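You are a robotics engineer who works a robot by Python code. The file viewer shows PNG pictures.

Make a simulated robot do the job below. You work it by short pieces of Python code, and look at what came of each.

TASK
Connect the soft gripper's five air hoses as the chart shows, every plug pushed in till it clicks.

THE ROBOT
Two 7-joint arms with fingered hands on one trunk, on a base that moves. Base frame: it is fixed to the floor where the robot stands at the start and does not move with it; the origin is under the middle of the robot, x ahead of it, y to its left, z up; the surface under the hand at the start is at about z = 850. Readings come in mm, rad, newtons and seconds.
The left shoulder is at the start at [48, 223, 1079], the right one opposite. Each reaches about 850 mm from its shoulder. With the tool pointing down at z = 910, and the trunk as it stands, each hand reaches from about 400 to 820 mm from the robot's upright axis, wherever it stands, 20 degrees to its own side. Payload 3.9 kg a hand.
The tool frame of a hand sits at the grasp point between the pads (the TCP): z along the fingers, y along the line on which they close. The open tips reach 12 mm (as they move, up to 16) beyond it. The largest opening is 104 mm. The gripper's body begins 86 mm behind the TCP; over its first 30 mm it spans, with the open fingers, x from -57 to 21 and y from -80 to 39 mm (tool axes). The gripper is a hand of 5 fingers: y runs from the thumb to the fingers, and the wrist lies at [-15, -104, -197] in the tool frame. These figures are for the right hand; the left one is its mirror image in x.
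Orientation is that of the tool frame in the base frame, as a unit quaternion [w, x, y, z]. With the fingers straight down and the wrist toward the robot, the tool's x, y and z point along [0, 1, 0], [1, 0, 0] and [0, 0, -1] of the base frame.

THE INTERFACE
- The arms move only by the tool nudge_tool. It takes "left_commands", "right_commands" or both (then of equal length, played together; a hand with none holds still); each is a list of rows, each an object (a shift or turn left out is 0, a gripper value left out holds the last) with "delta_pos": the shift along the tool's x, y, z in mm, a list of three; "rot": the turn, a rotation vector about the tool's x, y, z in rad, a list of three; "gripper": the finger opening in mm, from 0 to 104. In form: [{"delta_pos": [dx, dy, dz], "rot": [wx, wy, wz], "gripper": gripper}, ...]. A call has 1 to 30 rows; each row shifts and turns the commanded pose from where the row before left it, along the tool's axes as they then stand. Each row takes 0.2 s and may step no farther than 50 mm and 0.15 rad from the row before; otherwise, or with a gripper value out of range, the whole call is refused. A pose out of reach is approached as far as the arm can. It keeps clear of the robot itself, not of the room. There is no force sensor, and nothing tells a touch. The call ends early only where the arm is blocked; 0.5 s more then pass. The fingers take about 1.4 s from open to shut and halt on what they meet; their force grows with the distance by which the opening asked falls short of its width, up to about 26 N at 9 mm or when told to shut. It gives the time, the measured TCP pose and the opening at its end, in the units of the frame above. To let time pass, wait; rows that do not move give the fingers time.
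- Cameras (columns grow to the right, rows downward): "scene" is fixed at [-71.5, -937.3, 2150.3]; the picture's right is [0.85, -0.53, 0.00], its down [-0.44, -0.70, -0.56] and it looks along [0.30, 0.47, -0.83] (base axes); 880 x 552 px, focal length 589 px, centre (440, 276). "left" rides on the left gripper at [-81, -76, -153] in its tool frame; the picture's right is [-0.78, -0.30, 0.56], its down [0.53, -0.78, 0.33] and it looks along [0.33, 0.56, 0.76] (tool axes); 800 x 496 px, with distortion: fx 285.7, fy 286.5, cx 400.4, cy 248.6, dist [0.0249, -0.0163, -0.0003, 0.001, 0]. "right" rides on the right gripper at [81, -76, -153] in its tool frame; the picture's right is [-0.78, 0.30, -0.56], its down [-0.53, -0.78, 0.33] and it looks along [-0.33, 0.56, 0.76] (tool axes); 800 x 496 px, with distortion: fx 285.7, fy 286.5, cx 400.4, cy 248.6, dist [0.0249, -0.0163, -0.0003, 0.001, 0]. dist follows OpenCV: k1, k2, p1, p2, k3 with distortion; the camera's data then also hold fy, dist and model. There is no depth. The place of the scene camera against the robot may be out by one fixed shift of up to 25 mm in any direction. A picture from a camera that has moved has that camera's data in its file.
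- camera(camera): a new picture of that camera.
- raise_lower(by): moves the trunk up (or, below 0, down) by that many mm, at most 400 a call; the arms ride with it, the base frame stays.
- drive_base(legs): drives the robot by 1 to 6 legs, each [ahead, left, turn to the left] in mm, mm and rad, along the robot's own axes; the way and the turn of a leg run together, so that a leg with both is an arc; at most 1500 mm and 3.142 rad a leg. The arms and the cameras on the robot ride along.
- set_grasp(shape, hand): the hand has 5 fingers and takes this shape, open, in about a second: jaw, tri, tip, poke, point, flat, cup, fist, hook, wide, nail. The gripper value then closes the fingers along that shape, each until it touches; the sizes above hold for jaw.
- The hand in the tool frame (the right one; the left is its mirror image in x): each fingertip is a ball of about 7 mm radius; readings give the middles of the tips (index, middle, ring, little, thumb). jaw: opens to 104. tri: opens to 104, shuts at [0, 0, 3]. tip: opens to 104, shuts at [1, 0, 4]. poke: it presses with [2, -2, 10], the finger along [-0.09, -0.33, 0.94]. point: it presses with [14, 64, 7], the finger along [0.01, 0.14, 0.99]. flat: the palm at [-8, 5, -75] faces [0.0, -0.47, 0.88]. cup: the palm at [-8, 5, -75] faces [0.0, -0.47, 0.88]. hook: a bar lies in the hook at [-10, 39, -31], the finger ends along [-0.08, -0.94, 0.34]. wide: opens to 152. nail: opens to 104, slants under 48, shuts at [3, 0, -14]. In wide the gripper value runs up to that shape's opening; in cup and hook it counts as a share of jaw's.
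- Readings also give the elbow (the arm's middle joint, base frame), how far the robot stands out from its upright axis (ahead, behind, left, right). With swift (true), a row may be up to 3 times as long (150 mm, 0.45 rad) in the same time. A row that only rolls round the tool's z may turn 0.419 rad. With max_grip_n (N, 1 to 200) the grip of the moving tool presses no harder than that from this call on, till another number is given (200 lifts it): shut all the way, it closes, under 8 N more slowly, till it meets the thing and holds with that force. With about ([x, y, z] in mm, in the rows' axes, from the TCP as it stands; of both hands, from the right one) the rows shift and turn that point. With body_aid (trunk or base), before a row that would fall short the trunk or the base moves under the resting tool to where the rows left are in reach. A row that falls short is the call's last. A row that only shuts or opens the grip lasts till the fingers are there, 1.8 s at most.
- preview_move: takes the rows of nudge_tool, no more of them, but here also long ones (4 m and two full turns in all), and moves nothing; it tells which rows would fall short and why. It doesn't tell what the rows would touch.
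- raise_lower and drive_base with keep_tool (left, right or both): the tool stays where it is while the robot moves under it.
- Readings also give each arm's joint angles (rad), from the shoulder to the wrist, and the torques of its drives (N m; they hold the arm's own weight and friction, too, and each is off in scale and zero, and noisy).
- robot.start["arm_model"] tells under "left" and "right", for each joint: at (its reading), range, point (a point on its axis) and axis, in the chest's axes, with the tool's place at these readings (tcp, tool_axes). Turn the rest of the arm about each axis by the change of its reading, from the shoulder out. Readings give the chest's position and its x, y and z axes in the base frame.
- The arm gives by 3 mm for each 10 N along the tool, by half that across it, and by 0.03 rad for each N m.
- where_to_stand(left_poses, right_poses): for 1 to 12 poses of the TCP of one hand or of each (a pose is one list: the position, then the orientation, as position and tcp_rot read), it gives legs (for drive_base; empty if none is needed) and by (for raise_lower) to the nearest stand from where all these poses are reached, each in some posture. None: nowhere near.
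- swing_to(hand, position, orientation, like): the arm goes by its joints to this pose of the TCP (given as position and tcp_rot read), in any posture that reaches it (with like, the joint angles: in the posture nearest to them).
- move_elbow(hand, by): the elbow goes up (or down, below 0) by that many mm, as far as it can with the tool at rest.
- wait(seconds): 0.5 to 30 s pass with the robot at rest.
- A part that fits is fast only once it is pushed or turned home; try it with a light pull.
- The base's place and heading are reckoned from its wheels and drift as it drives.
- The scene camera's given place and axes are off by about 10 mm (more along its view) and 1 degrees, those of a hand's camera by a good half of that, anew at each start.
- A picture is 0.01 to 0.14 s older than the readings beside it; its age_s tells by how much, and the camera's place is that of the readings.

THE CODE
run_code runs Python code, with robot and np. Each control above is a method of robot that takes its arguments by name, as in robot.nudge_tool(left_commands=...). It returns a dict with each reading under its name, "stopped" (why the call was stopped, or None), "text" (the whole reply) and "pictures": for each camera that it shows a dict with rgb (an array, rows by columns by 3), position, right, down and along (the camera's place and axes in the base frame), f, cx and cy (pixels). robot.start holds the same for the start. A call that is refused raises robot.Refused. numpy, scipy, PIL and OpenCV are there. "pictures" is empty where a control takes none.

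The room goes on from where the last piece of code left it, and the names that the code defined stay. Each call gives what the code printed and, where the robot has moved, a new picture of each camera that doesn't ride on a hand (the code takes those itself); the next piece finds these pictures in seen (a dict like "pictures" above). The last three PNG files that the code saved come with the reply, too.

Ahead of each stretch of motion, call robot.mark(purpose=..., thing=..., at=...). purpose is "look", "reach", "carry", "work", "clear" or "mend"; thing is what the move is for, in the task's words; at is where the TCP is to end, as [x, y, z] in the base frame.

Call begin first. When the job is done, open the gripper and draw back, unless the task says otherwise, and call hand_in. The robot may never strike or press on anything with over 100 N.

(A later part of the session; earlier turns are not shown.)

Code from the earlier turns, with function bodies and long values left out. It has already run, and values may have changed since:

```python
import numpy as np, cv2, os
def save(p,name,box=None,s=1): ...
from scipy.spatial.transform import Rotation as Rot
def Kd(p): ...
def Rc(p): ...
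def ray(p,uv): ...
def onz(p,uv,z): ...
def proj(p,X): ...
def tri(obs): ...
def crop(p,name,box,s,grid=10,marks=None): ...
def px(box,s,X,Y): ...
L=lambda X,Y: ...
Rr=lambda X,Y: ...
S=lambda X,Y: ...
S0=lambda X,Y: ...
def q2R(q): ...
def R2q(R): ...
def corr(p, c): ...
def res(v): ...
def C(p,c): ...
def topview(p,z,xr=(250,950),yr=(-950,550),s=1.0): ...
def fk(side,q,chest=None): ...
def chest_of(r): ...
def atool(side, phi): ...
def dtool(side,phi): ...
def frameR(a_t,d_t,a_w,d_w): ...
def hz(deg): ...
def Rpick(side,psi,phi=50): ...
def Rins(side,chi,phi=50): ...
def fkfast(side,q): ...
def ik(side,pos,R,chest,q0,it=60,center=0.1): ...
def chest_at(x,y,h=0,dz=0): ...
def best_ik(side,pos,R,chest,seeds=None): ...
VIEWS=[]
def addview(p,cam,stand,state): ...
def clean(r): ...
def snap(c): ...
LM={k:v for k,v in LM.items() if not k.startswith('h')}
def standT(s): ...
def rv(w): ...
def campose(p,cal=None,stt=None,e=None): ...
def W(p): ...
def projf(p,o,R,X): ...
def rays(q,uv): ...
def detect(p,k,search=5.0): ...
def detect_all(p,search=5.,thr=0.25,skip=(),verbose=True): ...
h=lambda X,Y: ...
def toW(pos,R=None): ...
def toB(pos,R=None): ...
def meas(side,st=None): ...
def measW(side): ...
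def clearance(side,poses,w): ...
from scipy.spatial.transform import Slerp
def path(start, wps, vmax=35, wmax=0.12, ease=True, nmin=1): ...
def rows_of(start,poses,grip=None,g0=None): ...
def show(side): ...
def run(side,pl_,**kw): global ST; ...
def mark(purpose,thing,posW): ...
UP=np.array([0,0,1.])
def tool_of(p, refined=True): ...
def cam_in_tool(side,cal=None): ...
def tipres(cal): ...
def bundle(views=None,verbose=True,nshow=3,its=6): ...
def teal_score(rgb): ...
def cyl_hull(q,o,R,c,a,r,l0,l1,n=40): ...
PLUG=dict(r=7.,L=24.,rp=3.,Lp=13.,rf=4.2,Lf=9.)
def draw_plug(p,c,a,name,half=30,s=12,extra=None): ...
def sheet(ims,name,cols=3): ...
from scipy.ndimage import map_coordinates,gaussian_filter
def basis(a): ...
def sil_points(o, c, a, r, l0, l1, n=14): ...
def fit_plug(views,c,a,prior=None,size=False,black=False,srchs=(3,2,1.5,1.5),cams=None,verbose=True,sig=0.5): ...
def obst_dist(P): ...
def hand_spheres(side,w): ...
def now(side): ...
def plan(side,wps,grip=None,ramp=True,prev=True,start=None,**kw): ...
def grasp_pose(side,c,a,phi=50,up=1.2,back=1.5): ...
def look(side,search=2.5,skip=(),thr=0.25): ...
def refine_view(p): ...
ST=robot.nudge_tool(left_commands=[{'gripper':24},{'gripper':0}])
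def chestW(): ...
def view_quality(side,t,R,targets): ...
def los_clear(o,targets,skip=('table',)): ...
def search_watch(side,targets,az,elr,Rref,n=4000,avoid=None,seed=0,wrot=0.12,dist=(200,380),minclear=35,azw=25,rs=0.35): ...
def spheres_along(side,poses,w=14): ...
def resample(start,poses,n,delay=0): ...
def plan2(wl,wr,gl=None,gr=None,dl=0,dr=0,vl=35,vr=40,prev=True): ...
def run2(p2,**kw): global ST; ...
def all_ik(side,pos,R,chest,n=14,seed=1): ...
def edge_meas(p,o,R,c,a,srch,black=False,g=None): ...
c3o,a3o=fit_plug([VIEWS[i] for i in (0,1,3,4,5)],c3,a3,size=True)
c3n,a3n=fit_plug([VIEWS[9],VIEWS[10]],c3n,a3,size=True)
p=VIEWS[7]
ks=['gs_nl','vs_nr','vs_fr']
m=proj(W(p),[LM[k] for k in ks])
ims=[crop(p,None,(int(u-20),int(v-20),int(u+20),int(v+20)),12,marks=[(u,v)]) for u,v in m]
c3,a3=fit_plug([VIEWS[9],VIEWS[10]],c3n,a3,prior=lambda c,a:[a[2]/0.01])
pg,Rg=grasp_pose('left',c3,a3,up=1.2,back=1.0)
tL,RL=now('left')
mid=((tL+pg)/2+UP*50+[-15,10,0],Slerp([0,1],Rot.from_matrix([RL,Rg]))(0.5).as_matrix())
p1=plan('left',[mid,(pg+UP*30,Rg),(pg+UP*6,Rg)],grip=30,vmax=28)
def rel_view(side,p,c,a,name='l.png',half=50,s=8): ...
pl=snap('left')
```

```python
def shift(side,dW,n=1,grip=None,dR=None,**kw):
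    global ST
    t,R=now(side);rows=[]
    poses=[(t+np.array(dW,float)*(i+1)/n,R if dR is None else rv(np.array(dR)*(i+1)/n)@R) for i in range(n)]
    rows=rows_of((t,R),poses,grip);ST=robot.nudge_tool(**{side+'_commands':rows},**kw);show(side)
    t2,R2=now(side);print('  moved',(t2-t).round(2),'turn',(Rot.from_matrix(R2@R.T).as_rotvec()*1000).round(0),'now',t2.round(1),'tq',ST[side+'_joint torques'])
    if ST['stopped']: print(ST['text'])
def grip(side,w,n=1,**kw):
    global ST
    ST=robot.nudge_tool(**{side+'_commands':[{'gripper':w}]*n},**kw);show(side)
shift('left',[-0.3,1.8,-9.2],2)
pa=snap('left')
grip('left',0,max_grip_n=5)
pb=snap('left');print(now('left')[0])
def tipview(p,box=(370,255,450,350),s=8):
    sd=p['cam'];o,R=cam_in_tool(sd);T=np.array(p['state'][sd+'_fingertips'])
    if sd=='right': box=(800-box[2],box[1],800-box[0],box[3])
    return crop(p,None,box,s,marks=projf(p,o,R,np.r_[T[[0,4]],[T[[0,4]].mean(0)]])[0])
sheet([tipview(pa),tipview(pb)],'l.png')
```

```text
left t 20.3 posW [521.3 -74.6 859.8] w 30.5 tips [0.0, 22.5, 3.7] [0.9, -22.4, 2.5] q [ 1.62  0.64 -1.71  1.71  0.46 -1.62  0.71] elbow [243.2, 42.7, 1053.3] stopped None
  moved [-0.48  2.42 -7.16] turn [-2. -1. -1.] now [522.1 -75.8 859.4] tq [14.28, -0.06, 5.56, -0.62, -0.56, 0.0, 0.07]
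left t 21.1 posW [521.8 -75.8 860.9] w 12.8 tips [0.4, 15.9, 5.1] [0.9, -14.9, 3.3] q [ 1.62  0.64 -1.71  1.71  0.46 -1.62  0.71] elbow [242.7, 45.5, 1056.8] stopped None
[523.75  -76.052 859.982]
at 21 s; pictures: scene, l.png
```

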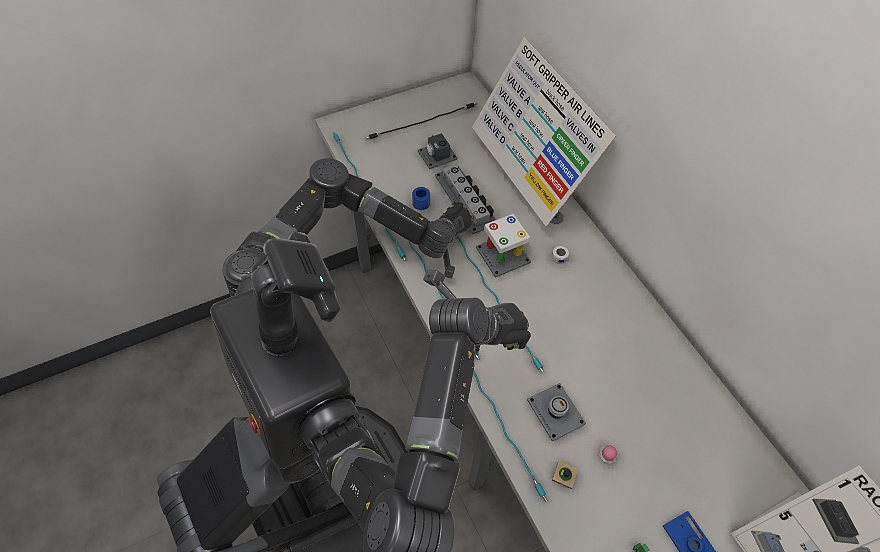

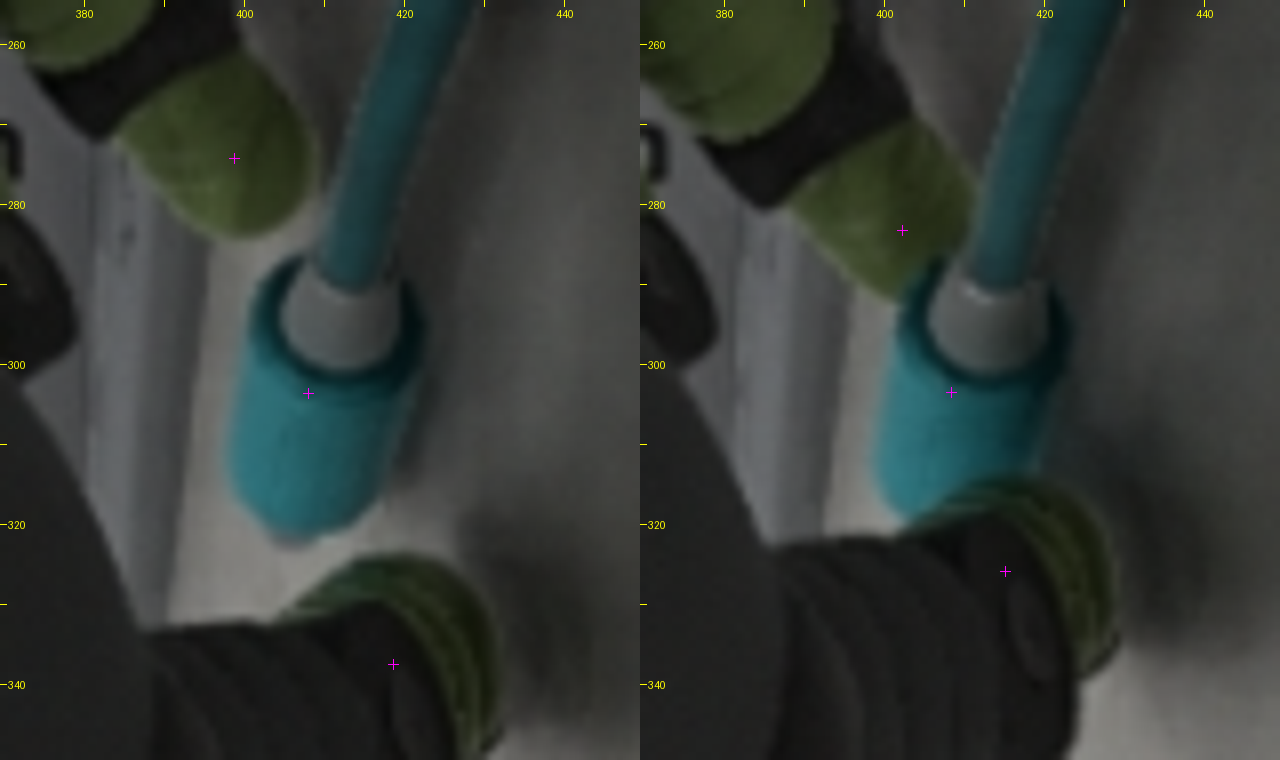

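```python
ST=robot.wait(seconds=0.8);show('left')
pc_=snap('left');print(now('left')[0],ST['left_joint torques'])
sheet([tipview(pb),tipview(pc_)],'l.png')
```

```text
left t 21.9 posW [522.  -75.9 861.3] w 5.2 tips [-0.3, 11.1, 5.6] [-0.4, -13.1, 3.2] q [ 1.62  0.64 -1.71  1.71  0.46 -1.62  0.72] elbow [242.7, 45.5, 1056.8] stopped None
[523.952 -76.179 860.252] [13.6, 0.46, 4.99, 0.09, -0.11, -0.04, 0.11]
at 22 s; pictures: scene, l.png
```

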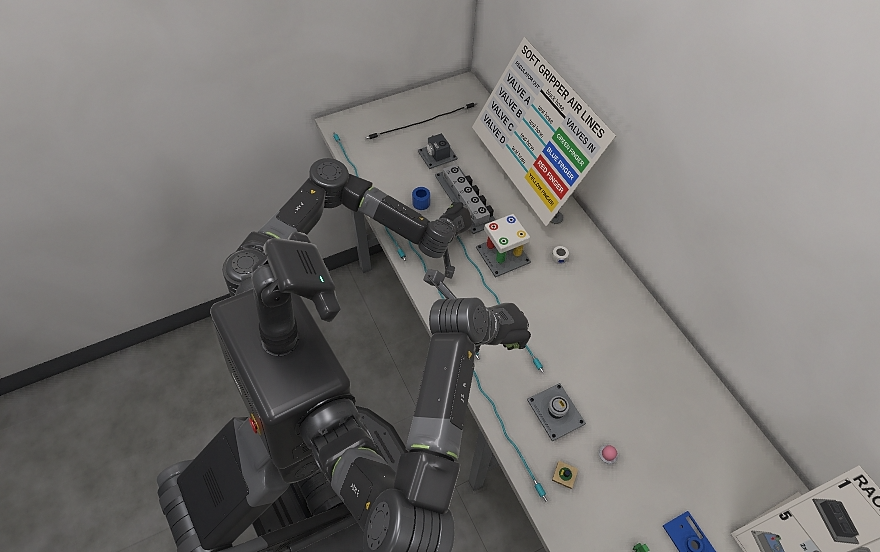

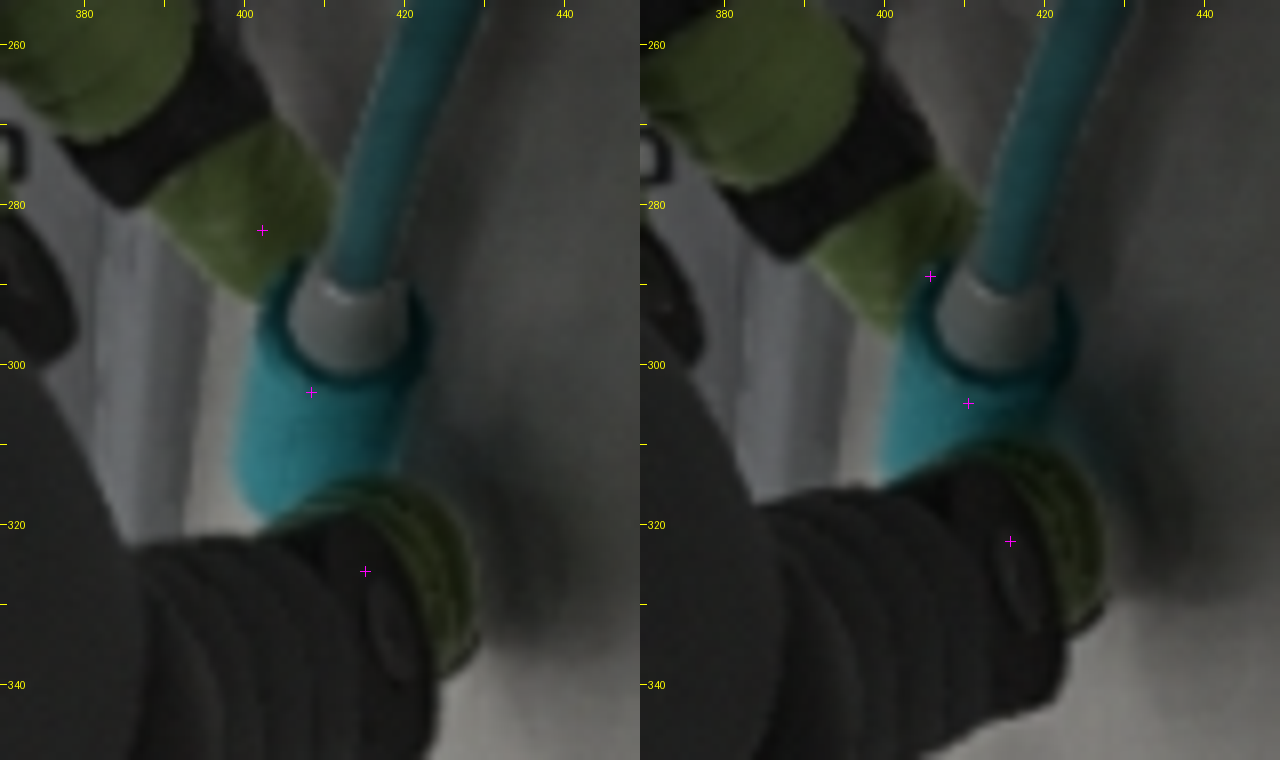

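```python
mark('carry','teal hose plug to valve D',LM['D']+UP*40)
shift('left',[0,0,24],4)
pd_=snap('left')
sheet([tipview(pc_),tipview(pd_)],'l.png')
```

```text
left t 23.8 posW [522.9 -74.4 881.5] w 4.5 tips [-0.3, 11.1, 5.6] [-0.2, -14.5, 2.8] q [ 1.67  0.65 -1.71  1.72  0.51 -1.63  0.69] elbow [244.3, 46.3, 1065.5] stopped None
  moved [-1.11  1.94 20.81] turn [-3.  5. -0.] now [522.8 -74.2 881.1] tq [15.96, 0.47, 6.33, -0.59, -1.09, 0.02, 0.03]
at 24 s; pictures: scene, l.png
```

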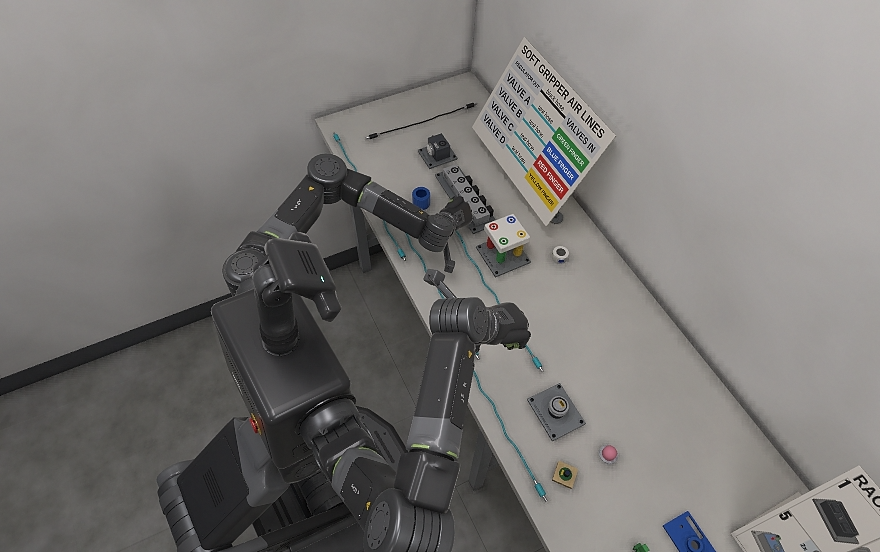

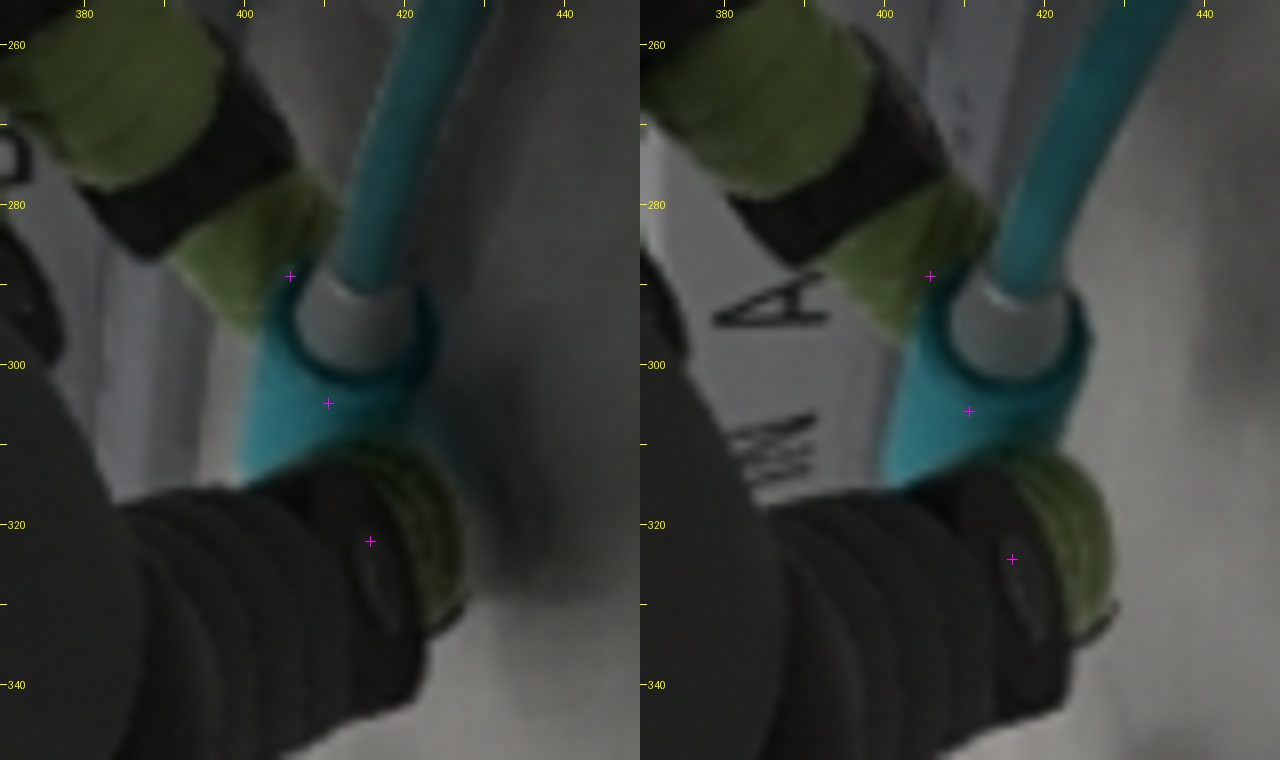

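```python
tL,RL=now('left');Ri=Rins('left',-85);hov=LM['D']+UP*(12.5+12+14)-Ri@np.array([0,-1,5.])
carry=[((tL+hov)/2+UP*40+[-15,10,0],Slerp([0,1],Rot.from_matrix([RL,Ri]))(0.5).as_matrix()),(hov,Ri)]
pc=plan('left',carry,vmax=25)
run('left',pc)
pl=look('left',4);refine_view(pl)
save(pl,'l.png',None,2);sheet([tipview(pd_),tipview(pl)],'s.png')
```

```text
left 15 rows; clearance {'table': (30.6, 0, 0), 'valves': (32.2, 14, 0)}
every row is in reach
left t 27.4 posW [ 610.3 -109.5  933.9] w 5.0 tips [-2.1, 7.8, 4.3] [-0.8, -11.2, 2.6] q [ 1.42  0.79 -1.06  1.19  1.58 -0.9   0.56] elbow [206.8, 84.5, 1019.4] stopped None
  err [0.5 2.3 2.8] [-2. -9. -3.]
16 left blue:0.03(-0.5,-0.1) yellow:0.02(-0.5,-0.0) green:0.04(-0.4,0.0) vs_nr:0.05(-0.3,-0.3) gs_nl:0.07(-0.2,-0.2) gs_nr:0.16(-0.3,-0.2) gs_fl:0.14(-0.4,-0.2)
  view 16 n 7 res [0.3 0.1 0.1 0.1 0.3 0.1 0.1] e [-0.1 -0.1 -0.5] [-0.41 -0.3  -0.12]
at 28 s; pictures: scene, l.png, s.png
```

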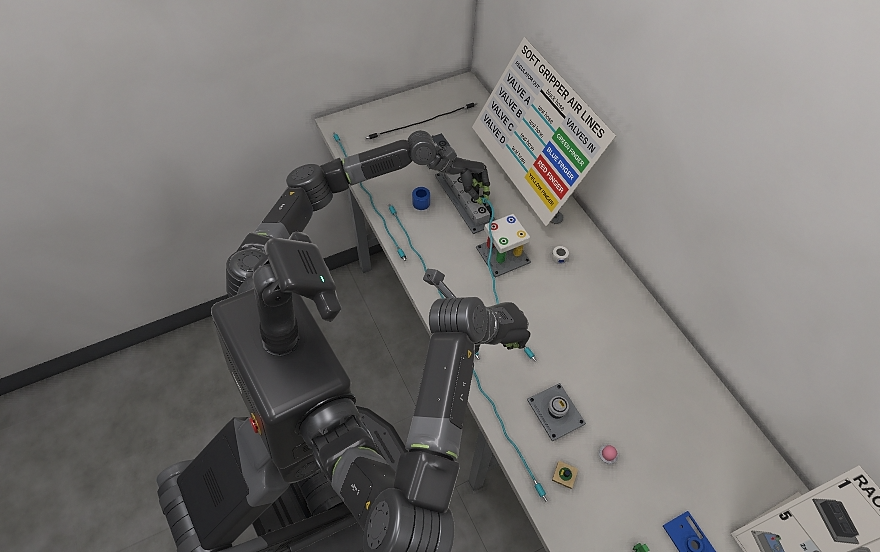

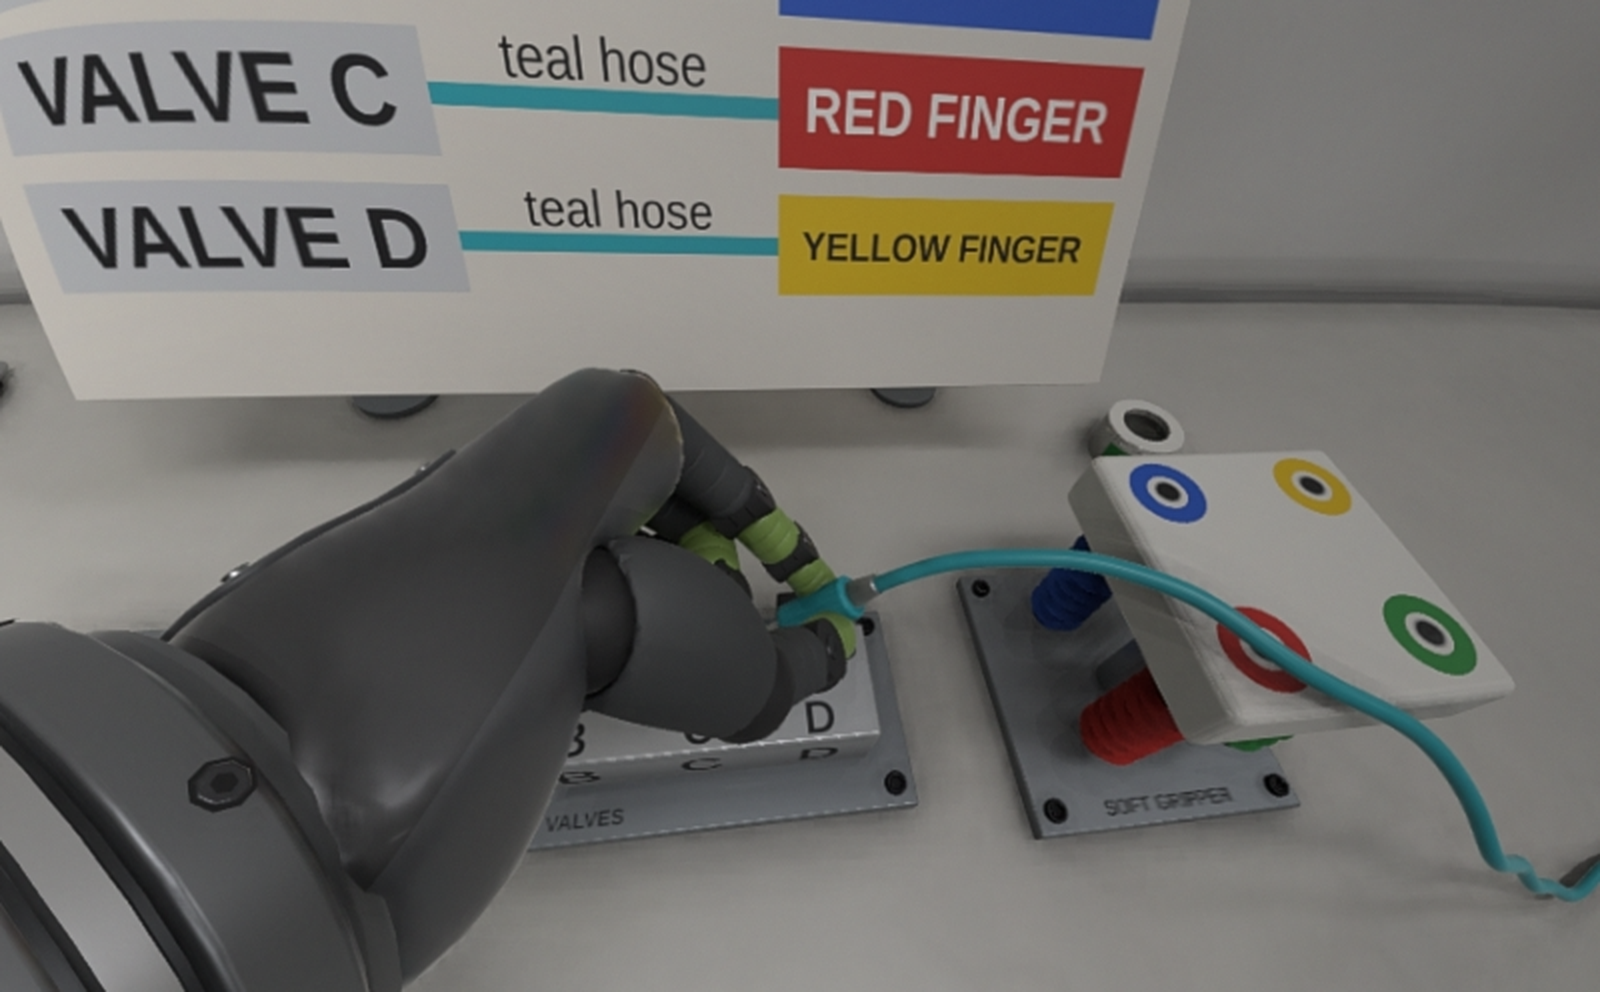

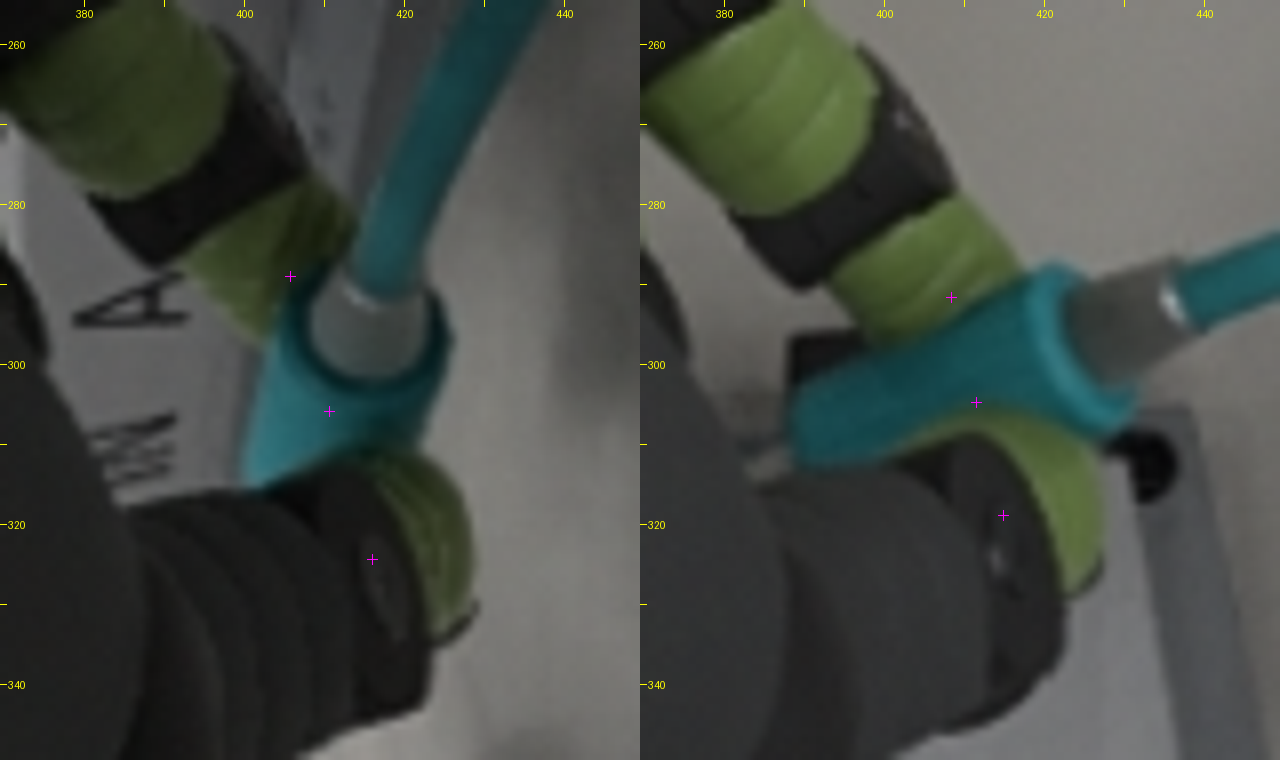

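```python
t,R=tool_of(pl);T=np.array(ST['left_fingertips']);mid_t=T[[0,4]].mean(0)
for phi0 in (-5,):
    c,a=fit_plug([pl],t+R@(mid_t+[1,0,-2]),R@atool('left',phi0),prior=lambda c,a:[(((c-t)@R)[1]-mid_t[1])/0.5,(a@R)[1]/0.1],srchs=(4,3,2,1.5))
    print('in tool',(c-t)@R,a@R,np.degrees(np.arctan2((a@R)[2],(a@R)[0])))
im1=draw_plug(pl,c,a,None,half=45,s=8)
tL,RL=now('left');Rg=Rpick('left',80);pg=np.array([519,-66,860.])
mid=((tL+pg)/2+UP*40+[-15,10,0],Slerp([0,1],Rot.from_matrix([RL,Rg]))(0.5).as_matrix())
p1=plan('left',[mid,(pg+UP*30,Rg),(pg+UP*8,Rg)],vmax=25)
mark('mend','teal hose plug for valve D',pg);run('left',p1)
pa=snap('left');sheet([im1,tipview(pa)],'s.png');save(pa,'l.png',None,2)
```

```text
plug [ 609.17 -112.99  931.1 ] [ 0.144  0.646 -0.75 ] az 77.5 n [19] rms 0.76 sd [0.53 0.3  1.11 0.71 0.64] 
in tool [-0.676 -1.594  2.029] [0.966 0.196 0.166] 9.76715738054849
left 16 rows; clearance {'table': (10.7, 15, 0), 'valves': (33.5, 0, 0)}
every row is in reach
left t 34.3 posW [518.7 -68.2 870.5] w 0.0 tips [-1.2, 5.7, 4.1] [1.4, -8.5, 2.9] q [ 1.64  0.69 -1.7   1.76  0.47 -1.59  0.66] elbow [236.0, 57.6, 1061.5] stopped None
  err [-0.3 -2.2  2.5] [3. 3. 2.]
at 34 s; pictures: scene, s.png, l.png
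```

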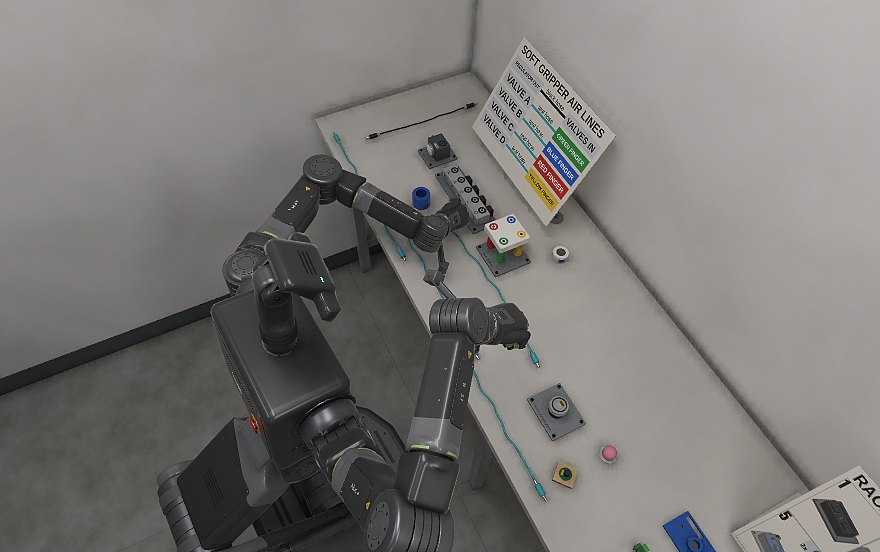

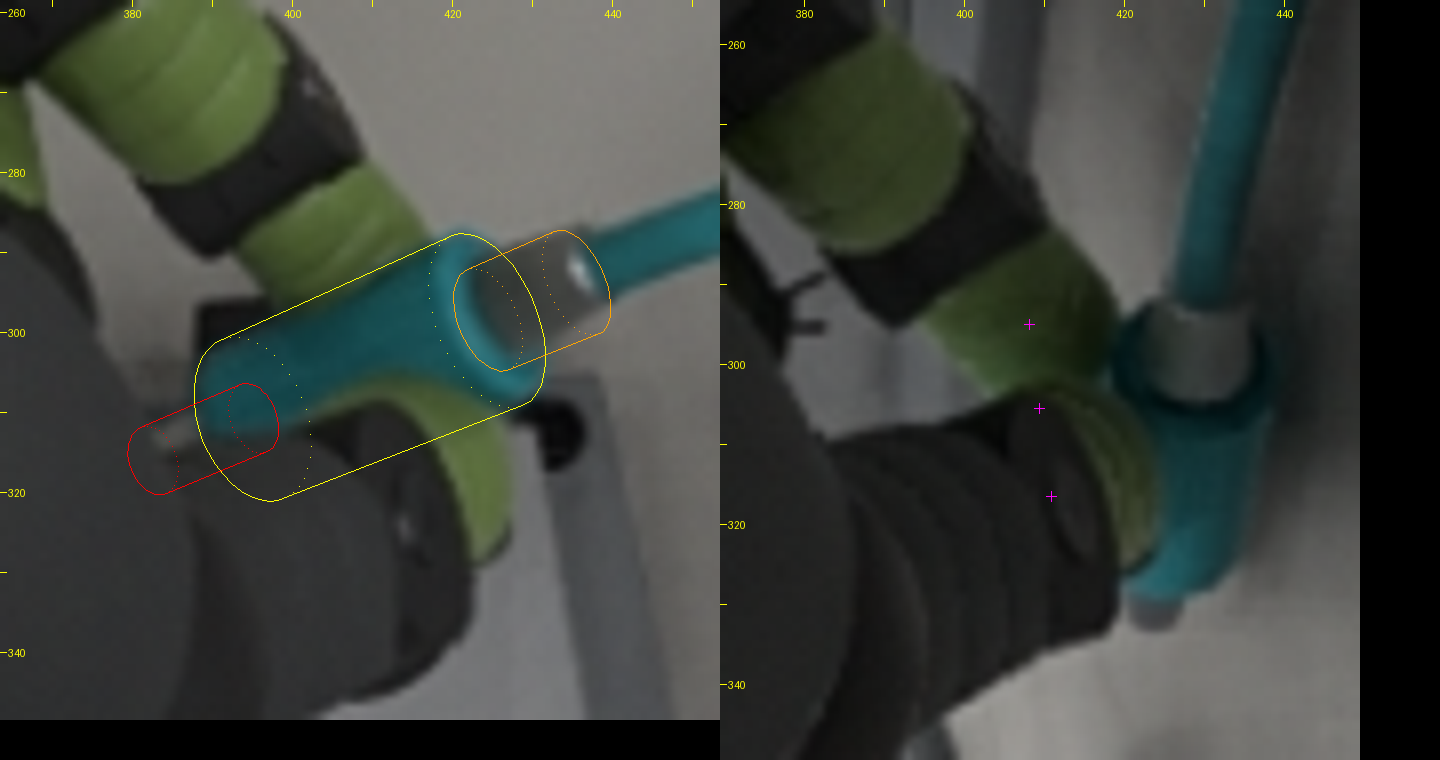

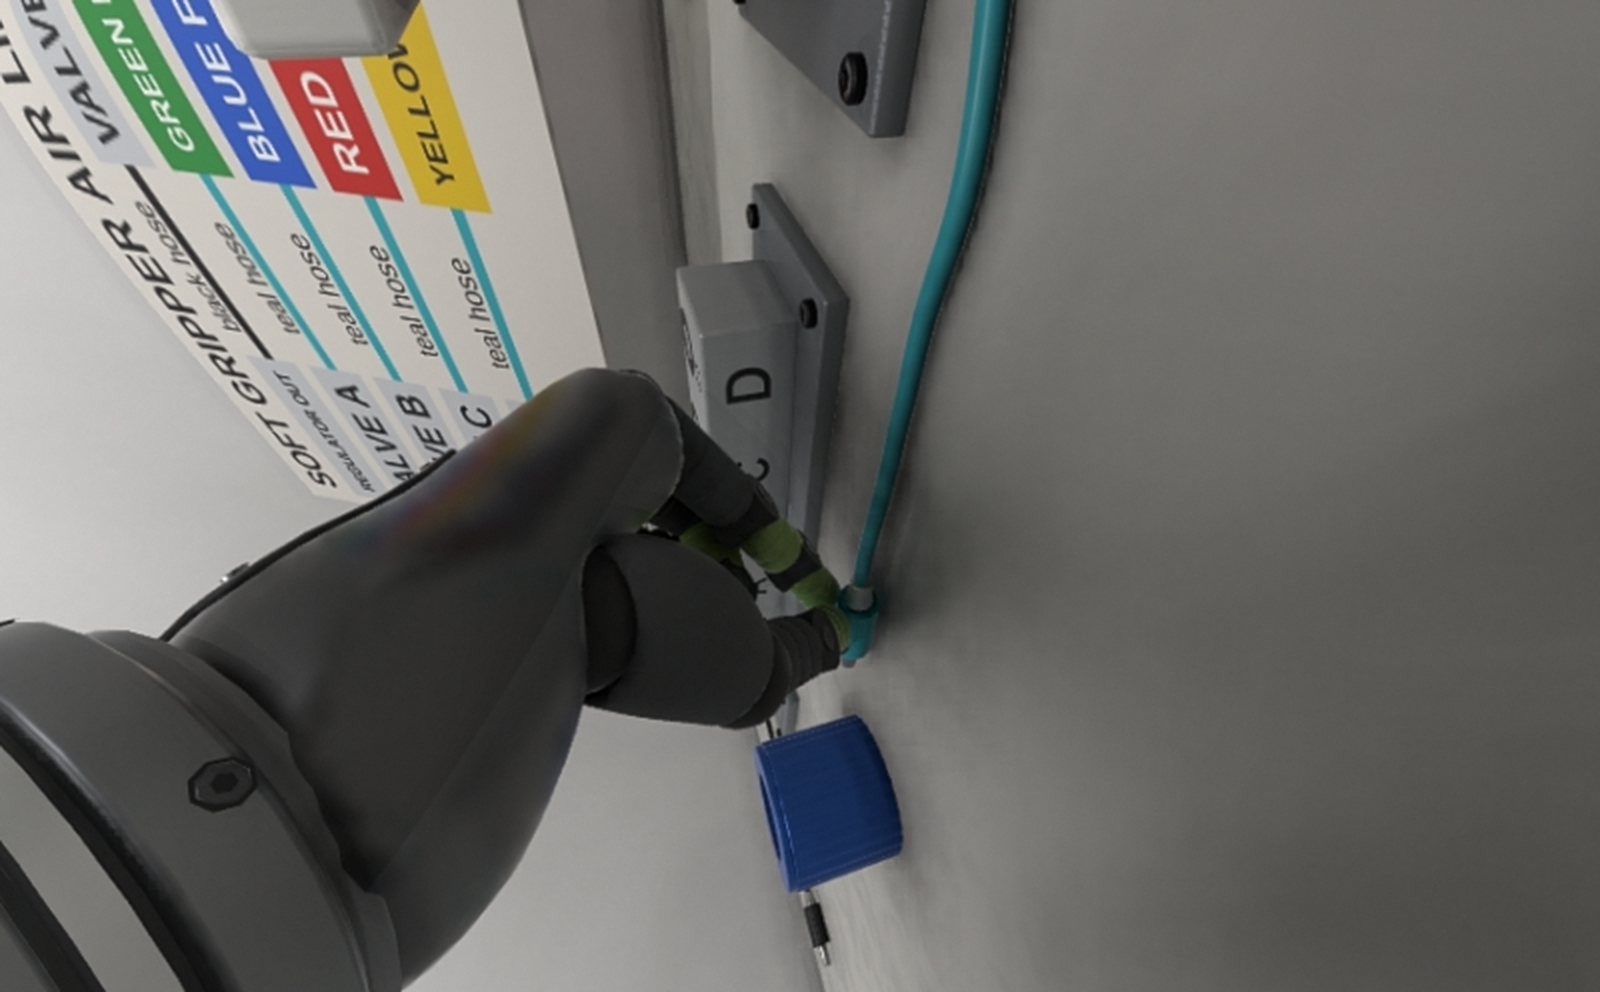

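```python
mark('mend','teal hose plug for valve D',pg)
grip('left',30)
pa=snap('left');ps1=snap('scene');pr=look('right',3.75);refine_view(pr)
crop(ps1,'s.png',(410,170,510,270),10);crop(pa,'l.png',(340,30,480,360),4);crop(pr,'r.png',(0,0,400,300),3)
```

```text
left t 35.4 posW [519.4 -66.7 868.8] w 29.4 tips [-0.1, 21.8, 3.9] [0.0, -22.2, 2.5] q [ 1.64  0.69 -1.7   1.76  0.47 -1.59  0.66] elbow [235.5, 57.6, 1060.7] stopped None
20 right D:0.05(1.1,-0.1) red:0.05(1.0,-0.0) blue:0.06(1.0,-0.0) yellow:0.05(0.9,-0.0) green:0.05(0.9,0.1) vs_nr:0.22(1.0,0.2) gs_nl:0.17(1.0,-0.0) gs_nr:0.08(1.0,0.1) gs_fr:0.12(0.8,0.0) ts_nl:0.04(0.7,0.4) ts_fl:0.09(0.5,0.5) ts_nr:0.06(0.8,0.3) ts_fr:0.07(0.8,0.5)
  view 20 n 13 res [0.3 0.4 0.1 0.  0.4 0.4 0.1 0.1 0.2 0.2 0.4 0.2 0.3] e [-0.1 -0.4 -0.8] [ 0.13  0.53 -0.53]
at 35 s; pictures: scene, s.png, l.png, r.png
```

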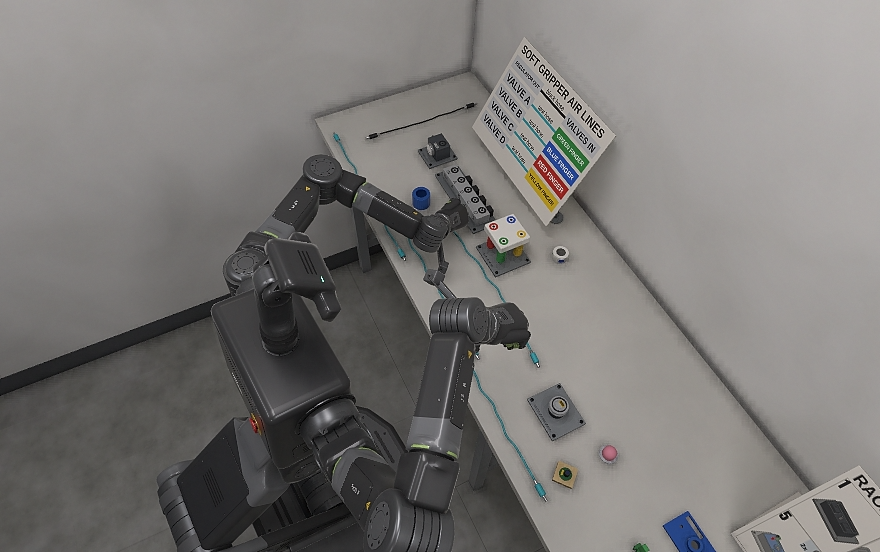

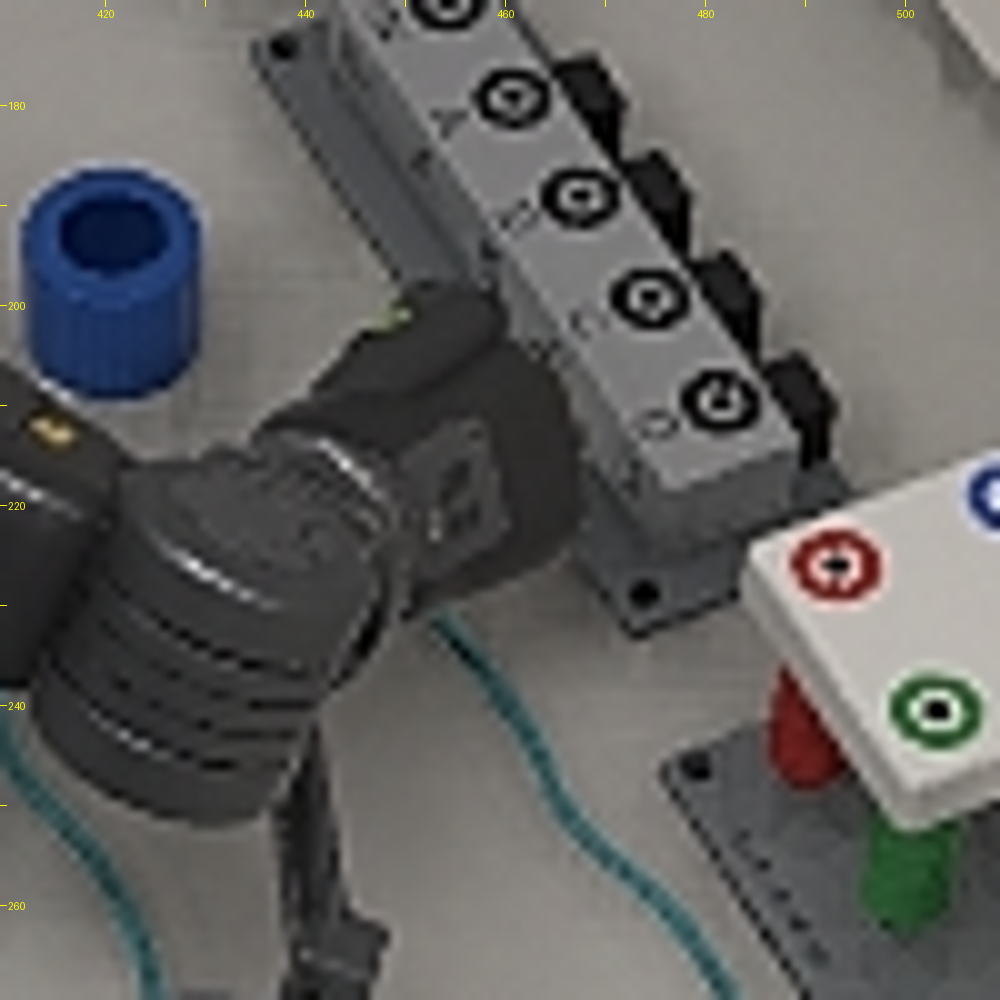

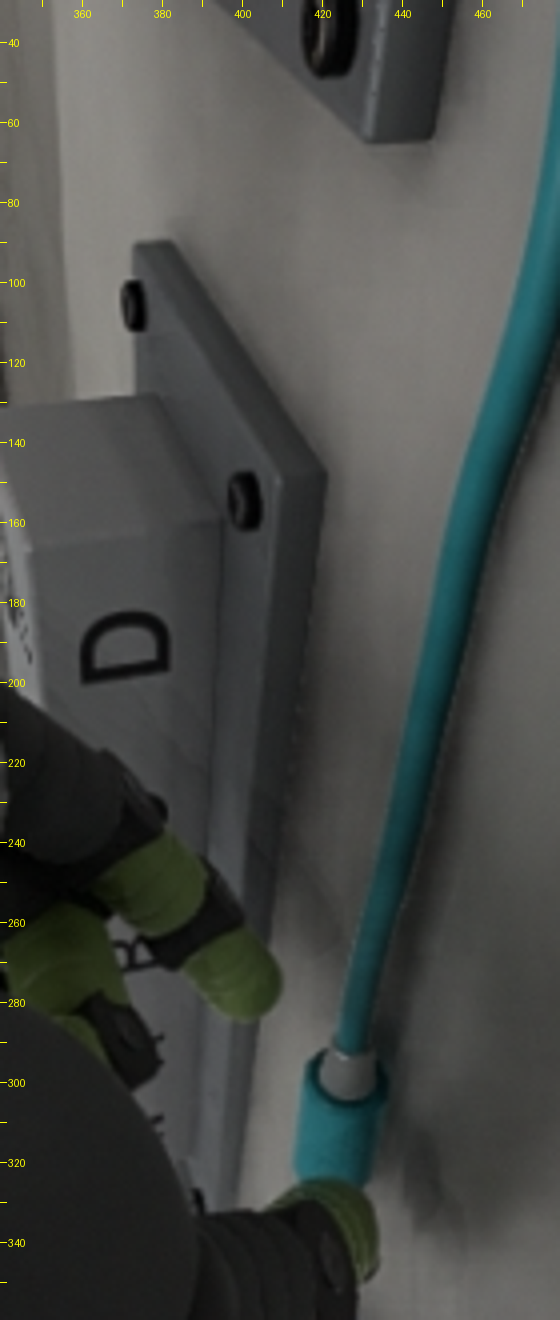

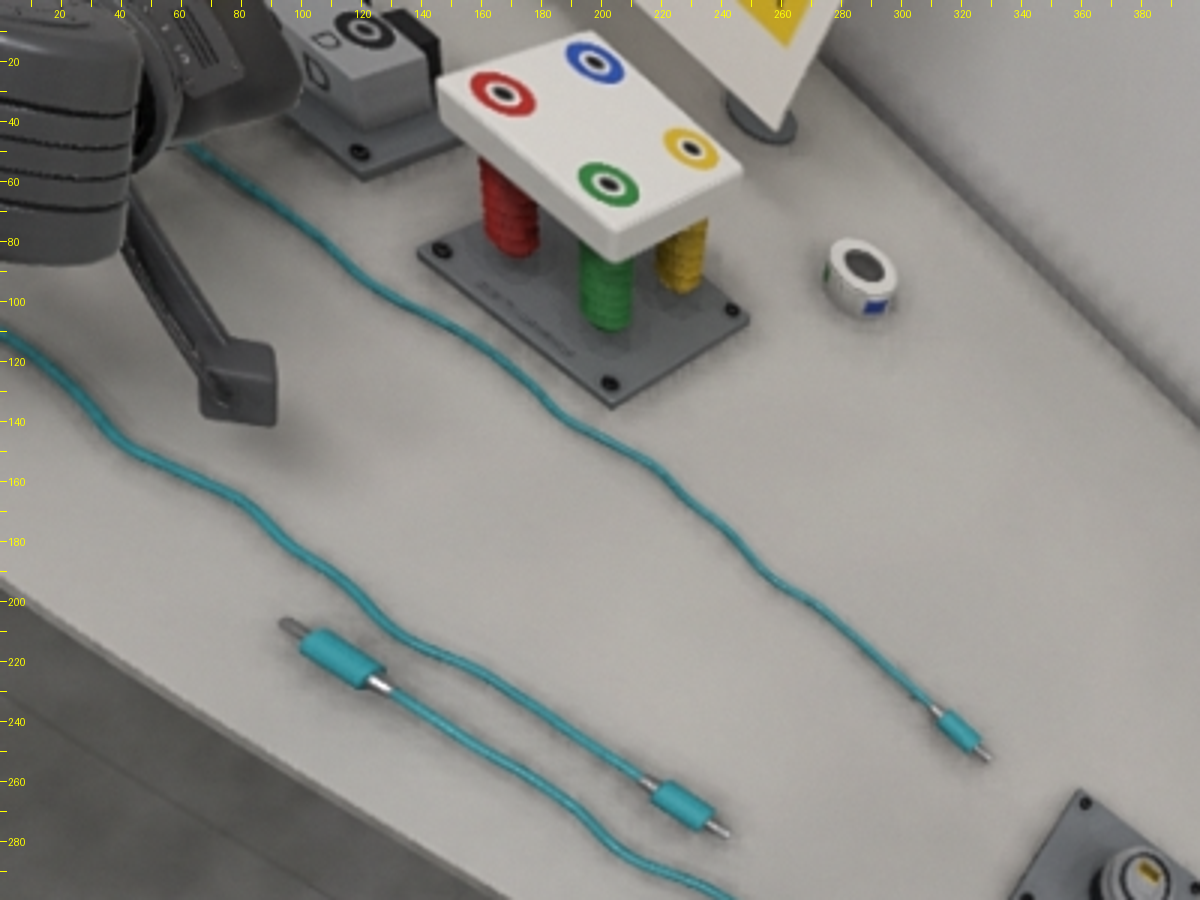

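```python
def screw_blob(p,k,rad=7):
    # centroid of the dark blob near a screw's projection (for grazing views)
    o,R=campose(p);uv,Xc=projf(p,o,R,LM[k]);uv=uv[0]
    if Xc[0,2]<30: return None
    r=5.5*286/Xc[0,2]+rad;u0,v0=int(uv[0]-r),int(uv[1]-r);u1,v1=int(uv[0]+r)+1,int(uv[1]+r)+1
    if u0<0 or v0<0 or u1>800 or v1>496: return None
    g=p['rgb'][v0:v1,u0:u1].astype('f4').mean(2);gb=cv2.resize(g,None,fx=4,fy=4,interpolation=cv2.INTER_CUBIC)
    lo=np.percentile(gb,2);hi=np.percentile(gb,45);m=(gb<lo+0.55*(hi-lo)).astype('u1')
    n,lab,st,cen=cv2.connectedComponentsWithStats(cv2.morphologyEx(m,cv2.MORPH_CLOSE,np.ones((9,9),'u1')))
    if n<2: return None
    j=1+st[1:,4].argmax();x,y,w,hh=st[j,:4]
    if x==0 or y==0 or x+w>=m.shape[1] or y+hh>=m.shape[0]: return None
    pts=np.argwhere(lab==j)[:,::-1].astype('f4');M=cv2.moments(cv2.convexHull(pts))
    return np.array([u0+(M['m10']/M['m00']+.5)/4-.5,v0+(M['m01']/M['m00']+.5)/4-.5])
def lowview(p,ks):
    p['obs']={}
    for k in ks:
        b=screw_blob(p,k)
        if b is not None: p['obs'][k]=b
    print({k:v.round(1) for k,v in p['obs'].items()});refine_view(p)
ZP=855.1
for i in (11,12,14,18): lowview(VIEWS[i],['gs_nl','vs_nr','vs_fr'])
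flat=lambda c,a:[(c[2]-ZP)/0.15,a[2]/0.01]
for i in (11,12): 
    c,a=fit_plug([VIEWS[i]],c3,a3,prior=flat);t,R=tool_of(VIEWS[i]);print('  tool',t,'in tool',(c-t)@R)
print(c3)
c,a=fit_plug([VIEWS[17],VIEWS[18]],[517,-63,855],hz(78),prior=flat,srchs=(5,3,2,1.5));t,R=tool_of(pa);print('  tool',t,'in tool',(c-t)@R)
rel_view('left',pa,c,a)
```

```text
{'gs_nl': array([425.4,  72.6]), 'vs_nr': array([402. , 175.3]), 'vs_fr': array([375.5, 118.9])}
  view 11 n 3 res [0.6 0.4 0.8] e [ 1.7 -0.3  0.2] [ 0.15 -0.47  0.26]
{'gs_nl': array([406.6,  67.2]), 'vs_nr': array([389.3, 173.3]), 'vs_fr': array([364.8, 116.4])}
  view 12 n 3 res [0.5 0.4 0.5] e [ 1.5 -0.2  0.3] [ 0.7  -0.81 -0.07]
{'gs_nl': array([409.3,  67.9]), 'vs_nr': array([391.2, 173.8]), 'vs_fr': array([366.8, 117. ])}
  view 14 n 3 res [0.3 0.5 1. ] e [1.2 0.1 0.3] [ 0.84 -0.1  -0.23]
{'gs_nl': array([422.3,  35.7]), 'vs_nr': array([400.9, 154.9]), 'vs_fr': array([373.4, 106.1])}
  view 18 n 3 res [0.4 0.4 0.8] e [ 1.1 -0.5  0.1] [ 0.47 -0.44 -0.8 ]
plug [524.56 -70.52 854.92] [0.142 0.99  0.   ] az 81.9 n [38] rms 0.61 sd [0.55 1.25 0.27 0.44 0.15] 
  tool [523.286 -78.555 866.233] in tool [-3.435  0.195 13.505]
plug [525.08 -70.47 854.93] [0.133 0.991 0.   ] az 82.4 n [39] rms 0.59 sd [0.57 1.3  0.23 0.49 0.13] 
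  tool [522.622 -76.603 858.561] in tool [1.347 1.632 7.238]
[523.426 -72.028 855.824]
plug [520.68 -52.92 854.09] [ 0.039  0.999 -0.002] az 87.8 n [18, 36] rms 1.29 sd [0.89 1.74 0.5  0.47 0.13] 
  tool [520.517 -67.209 867.631] in tool [-1.284 -2.233 19.522]
at 35 s; pictures: l.png
```

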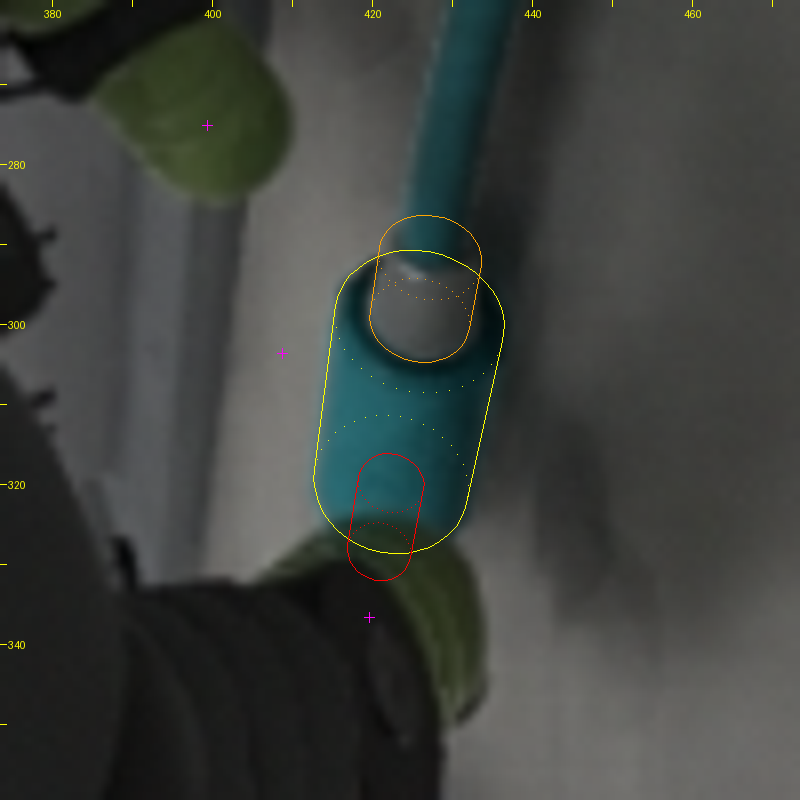

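```python
c3,a3=c,a;c3[2]=ZP
pg,Rg=grasp_pose('left',c3,a3,up=1.0,back=1.0);t,R=tool_of(pa);tn,Rn=now('left');print(pg,t,tn)
p1=plan('left',[(pg+(tn-t),Rg)],vmax=8,prev=False);run('left',p1)
pa=snap('left');lowview(pa,['gs_nl','vs_nr','vs_fr'])
c,a=fit_plug([pa],c3,a3,prior=flat);t,R=tool_of(pa);print('  tool',t,'in tool',(c-t)@R,a@R)
ims=[tipview(pa)]
for w in (14,9):
    grip('left',w,n=3,max_grip_n=200);T=np.array(ST['left_fingertips']);print('D',np.linalg.norm(T[0]-T[4]).round(1));ims.append(tipview(snap('left')))
sheet(ims,'l.png')
```

```text
[521.027 -56.843 858.543] [520.517 -67.209 867.631] [520.73  -66.214 867.947]
left t 36.5 posW [518.7 -57.6 860. ] w 29.5 tips [-0.1, 21.8, 3.9] [0.0, -22.2, 2.5] q [ 1.61  0.65 -1.7   1.68  0.48 -1.67  0.73] elbow [241.5, 46.1, 1051.3] stopped None
  err [-2.5 -1.8  1.1] [ 5. -3. -2.]
{'vs_nr': array([392.5, 138.6]), 'vs_fr': array([364.1,  73.6])}
  view 21 n 2 res [0.5 0.8] e [ 1.8 -0.1  0.2] [ 0.14 -0.71 -0.81]
plug [519.42 -53.88 854.52] [ 0.046  0.999 -0.003] az 87.4 n [42] rms 0.78 sd [0.67 1.53 0.37 0.41 0.13] 
  tool [519.699 -58.441 859.228] in tool [-0.698 -0.479  6.509] [0.639 0.003 0.77 ]
left t 37.6 posW [518.5 -57.1 859.9] w 14.8 tips [-1.4, 9.9, 2.7] [-0.1, -12.6, 1.8] q [ 1.61  0.65 -1.7   1.68  0.48 -1.67  0.72] elbow [241.5, 46.1, 1051.3] stopped None
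D 22.6
left t 39.0 posW [518.4 -57.4 859.9] w 11.3 tips [-1.4, 9.9, 2.7] [-0.1, -12.6, 1.8] q [ 1.61  0.65 -1.7   1.68  0.48 -1.67  0.73] elbow [241.5, 46.1, 1051.3] stopped None
D 22.6
at 39 s; pictures: scene, l.png
```

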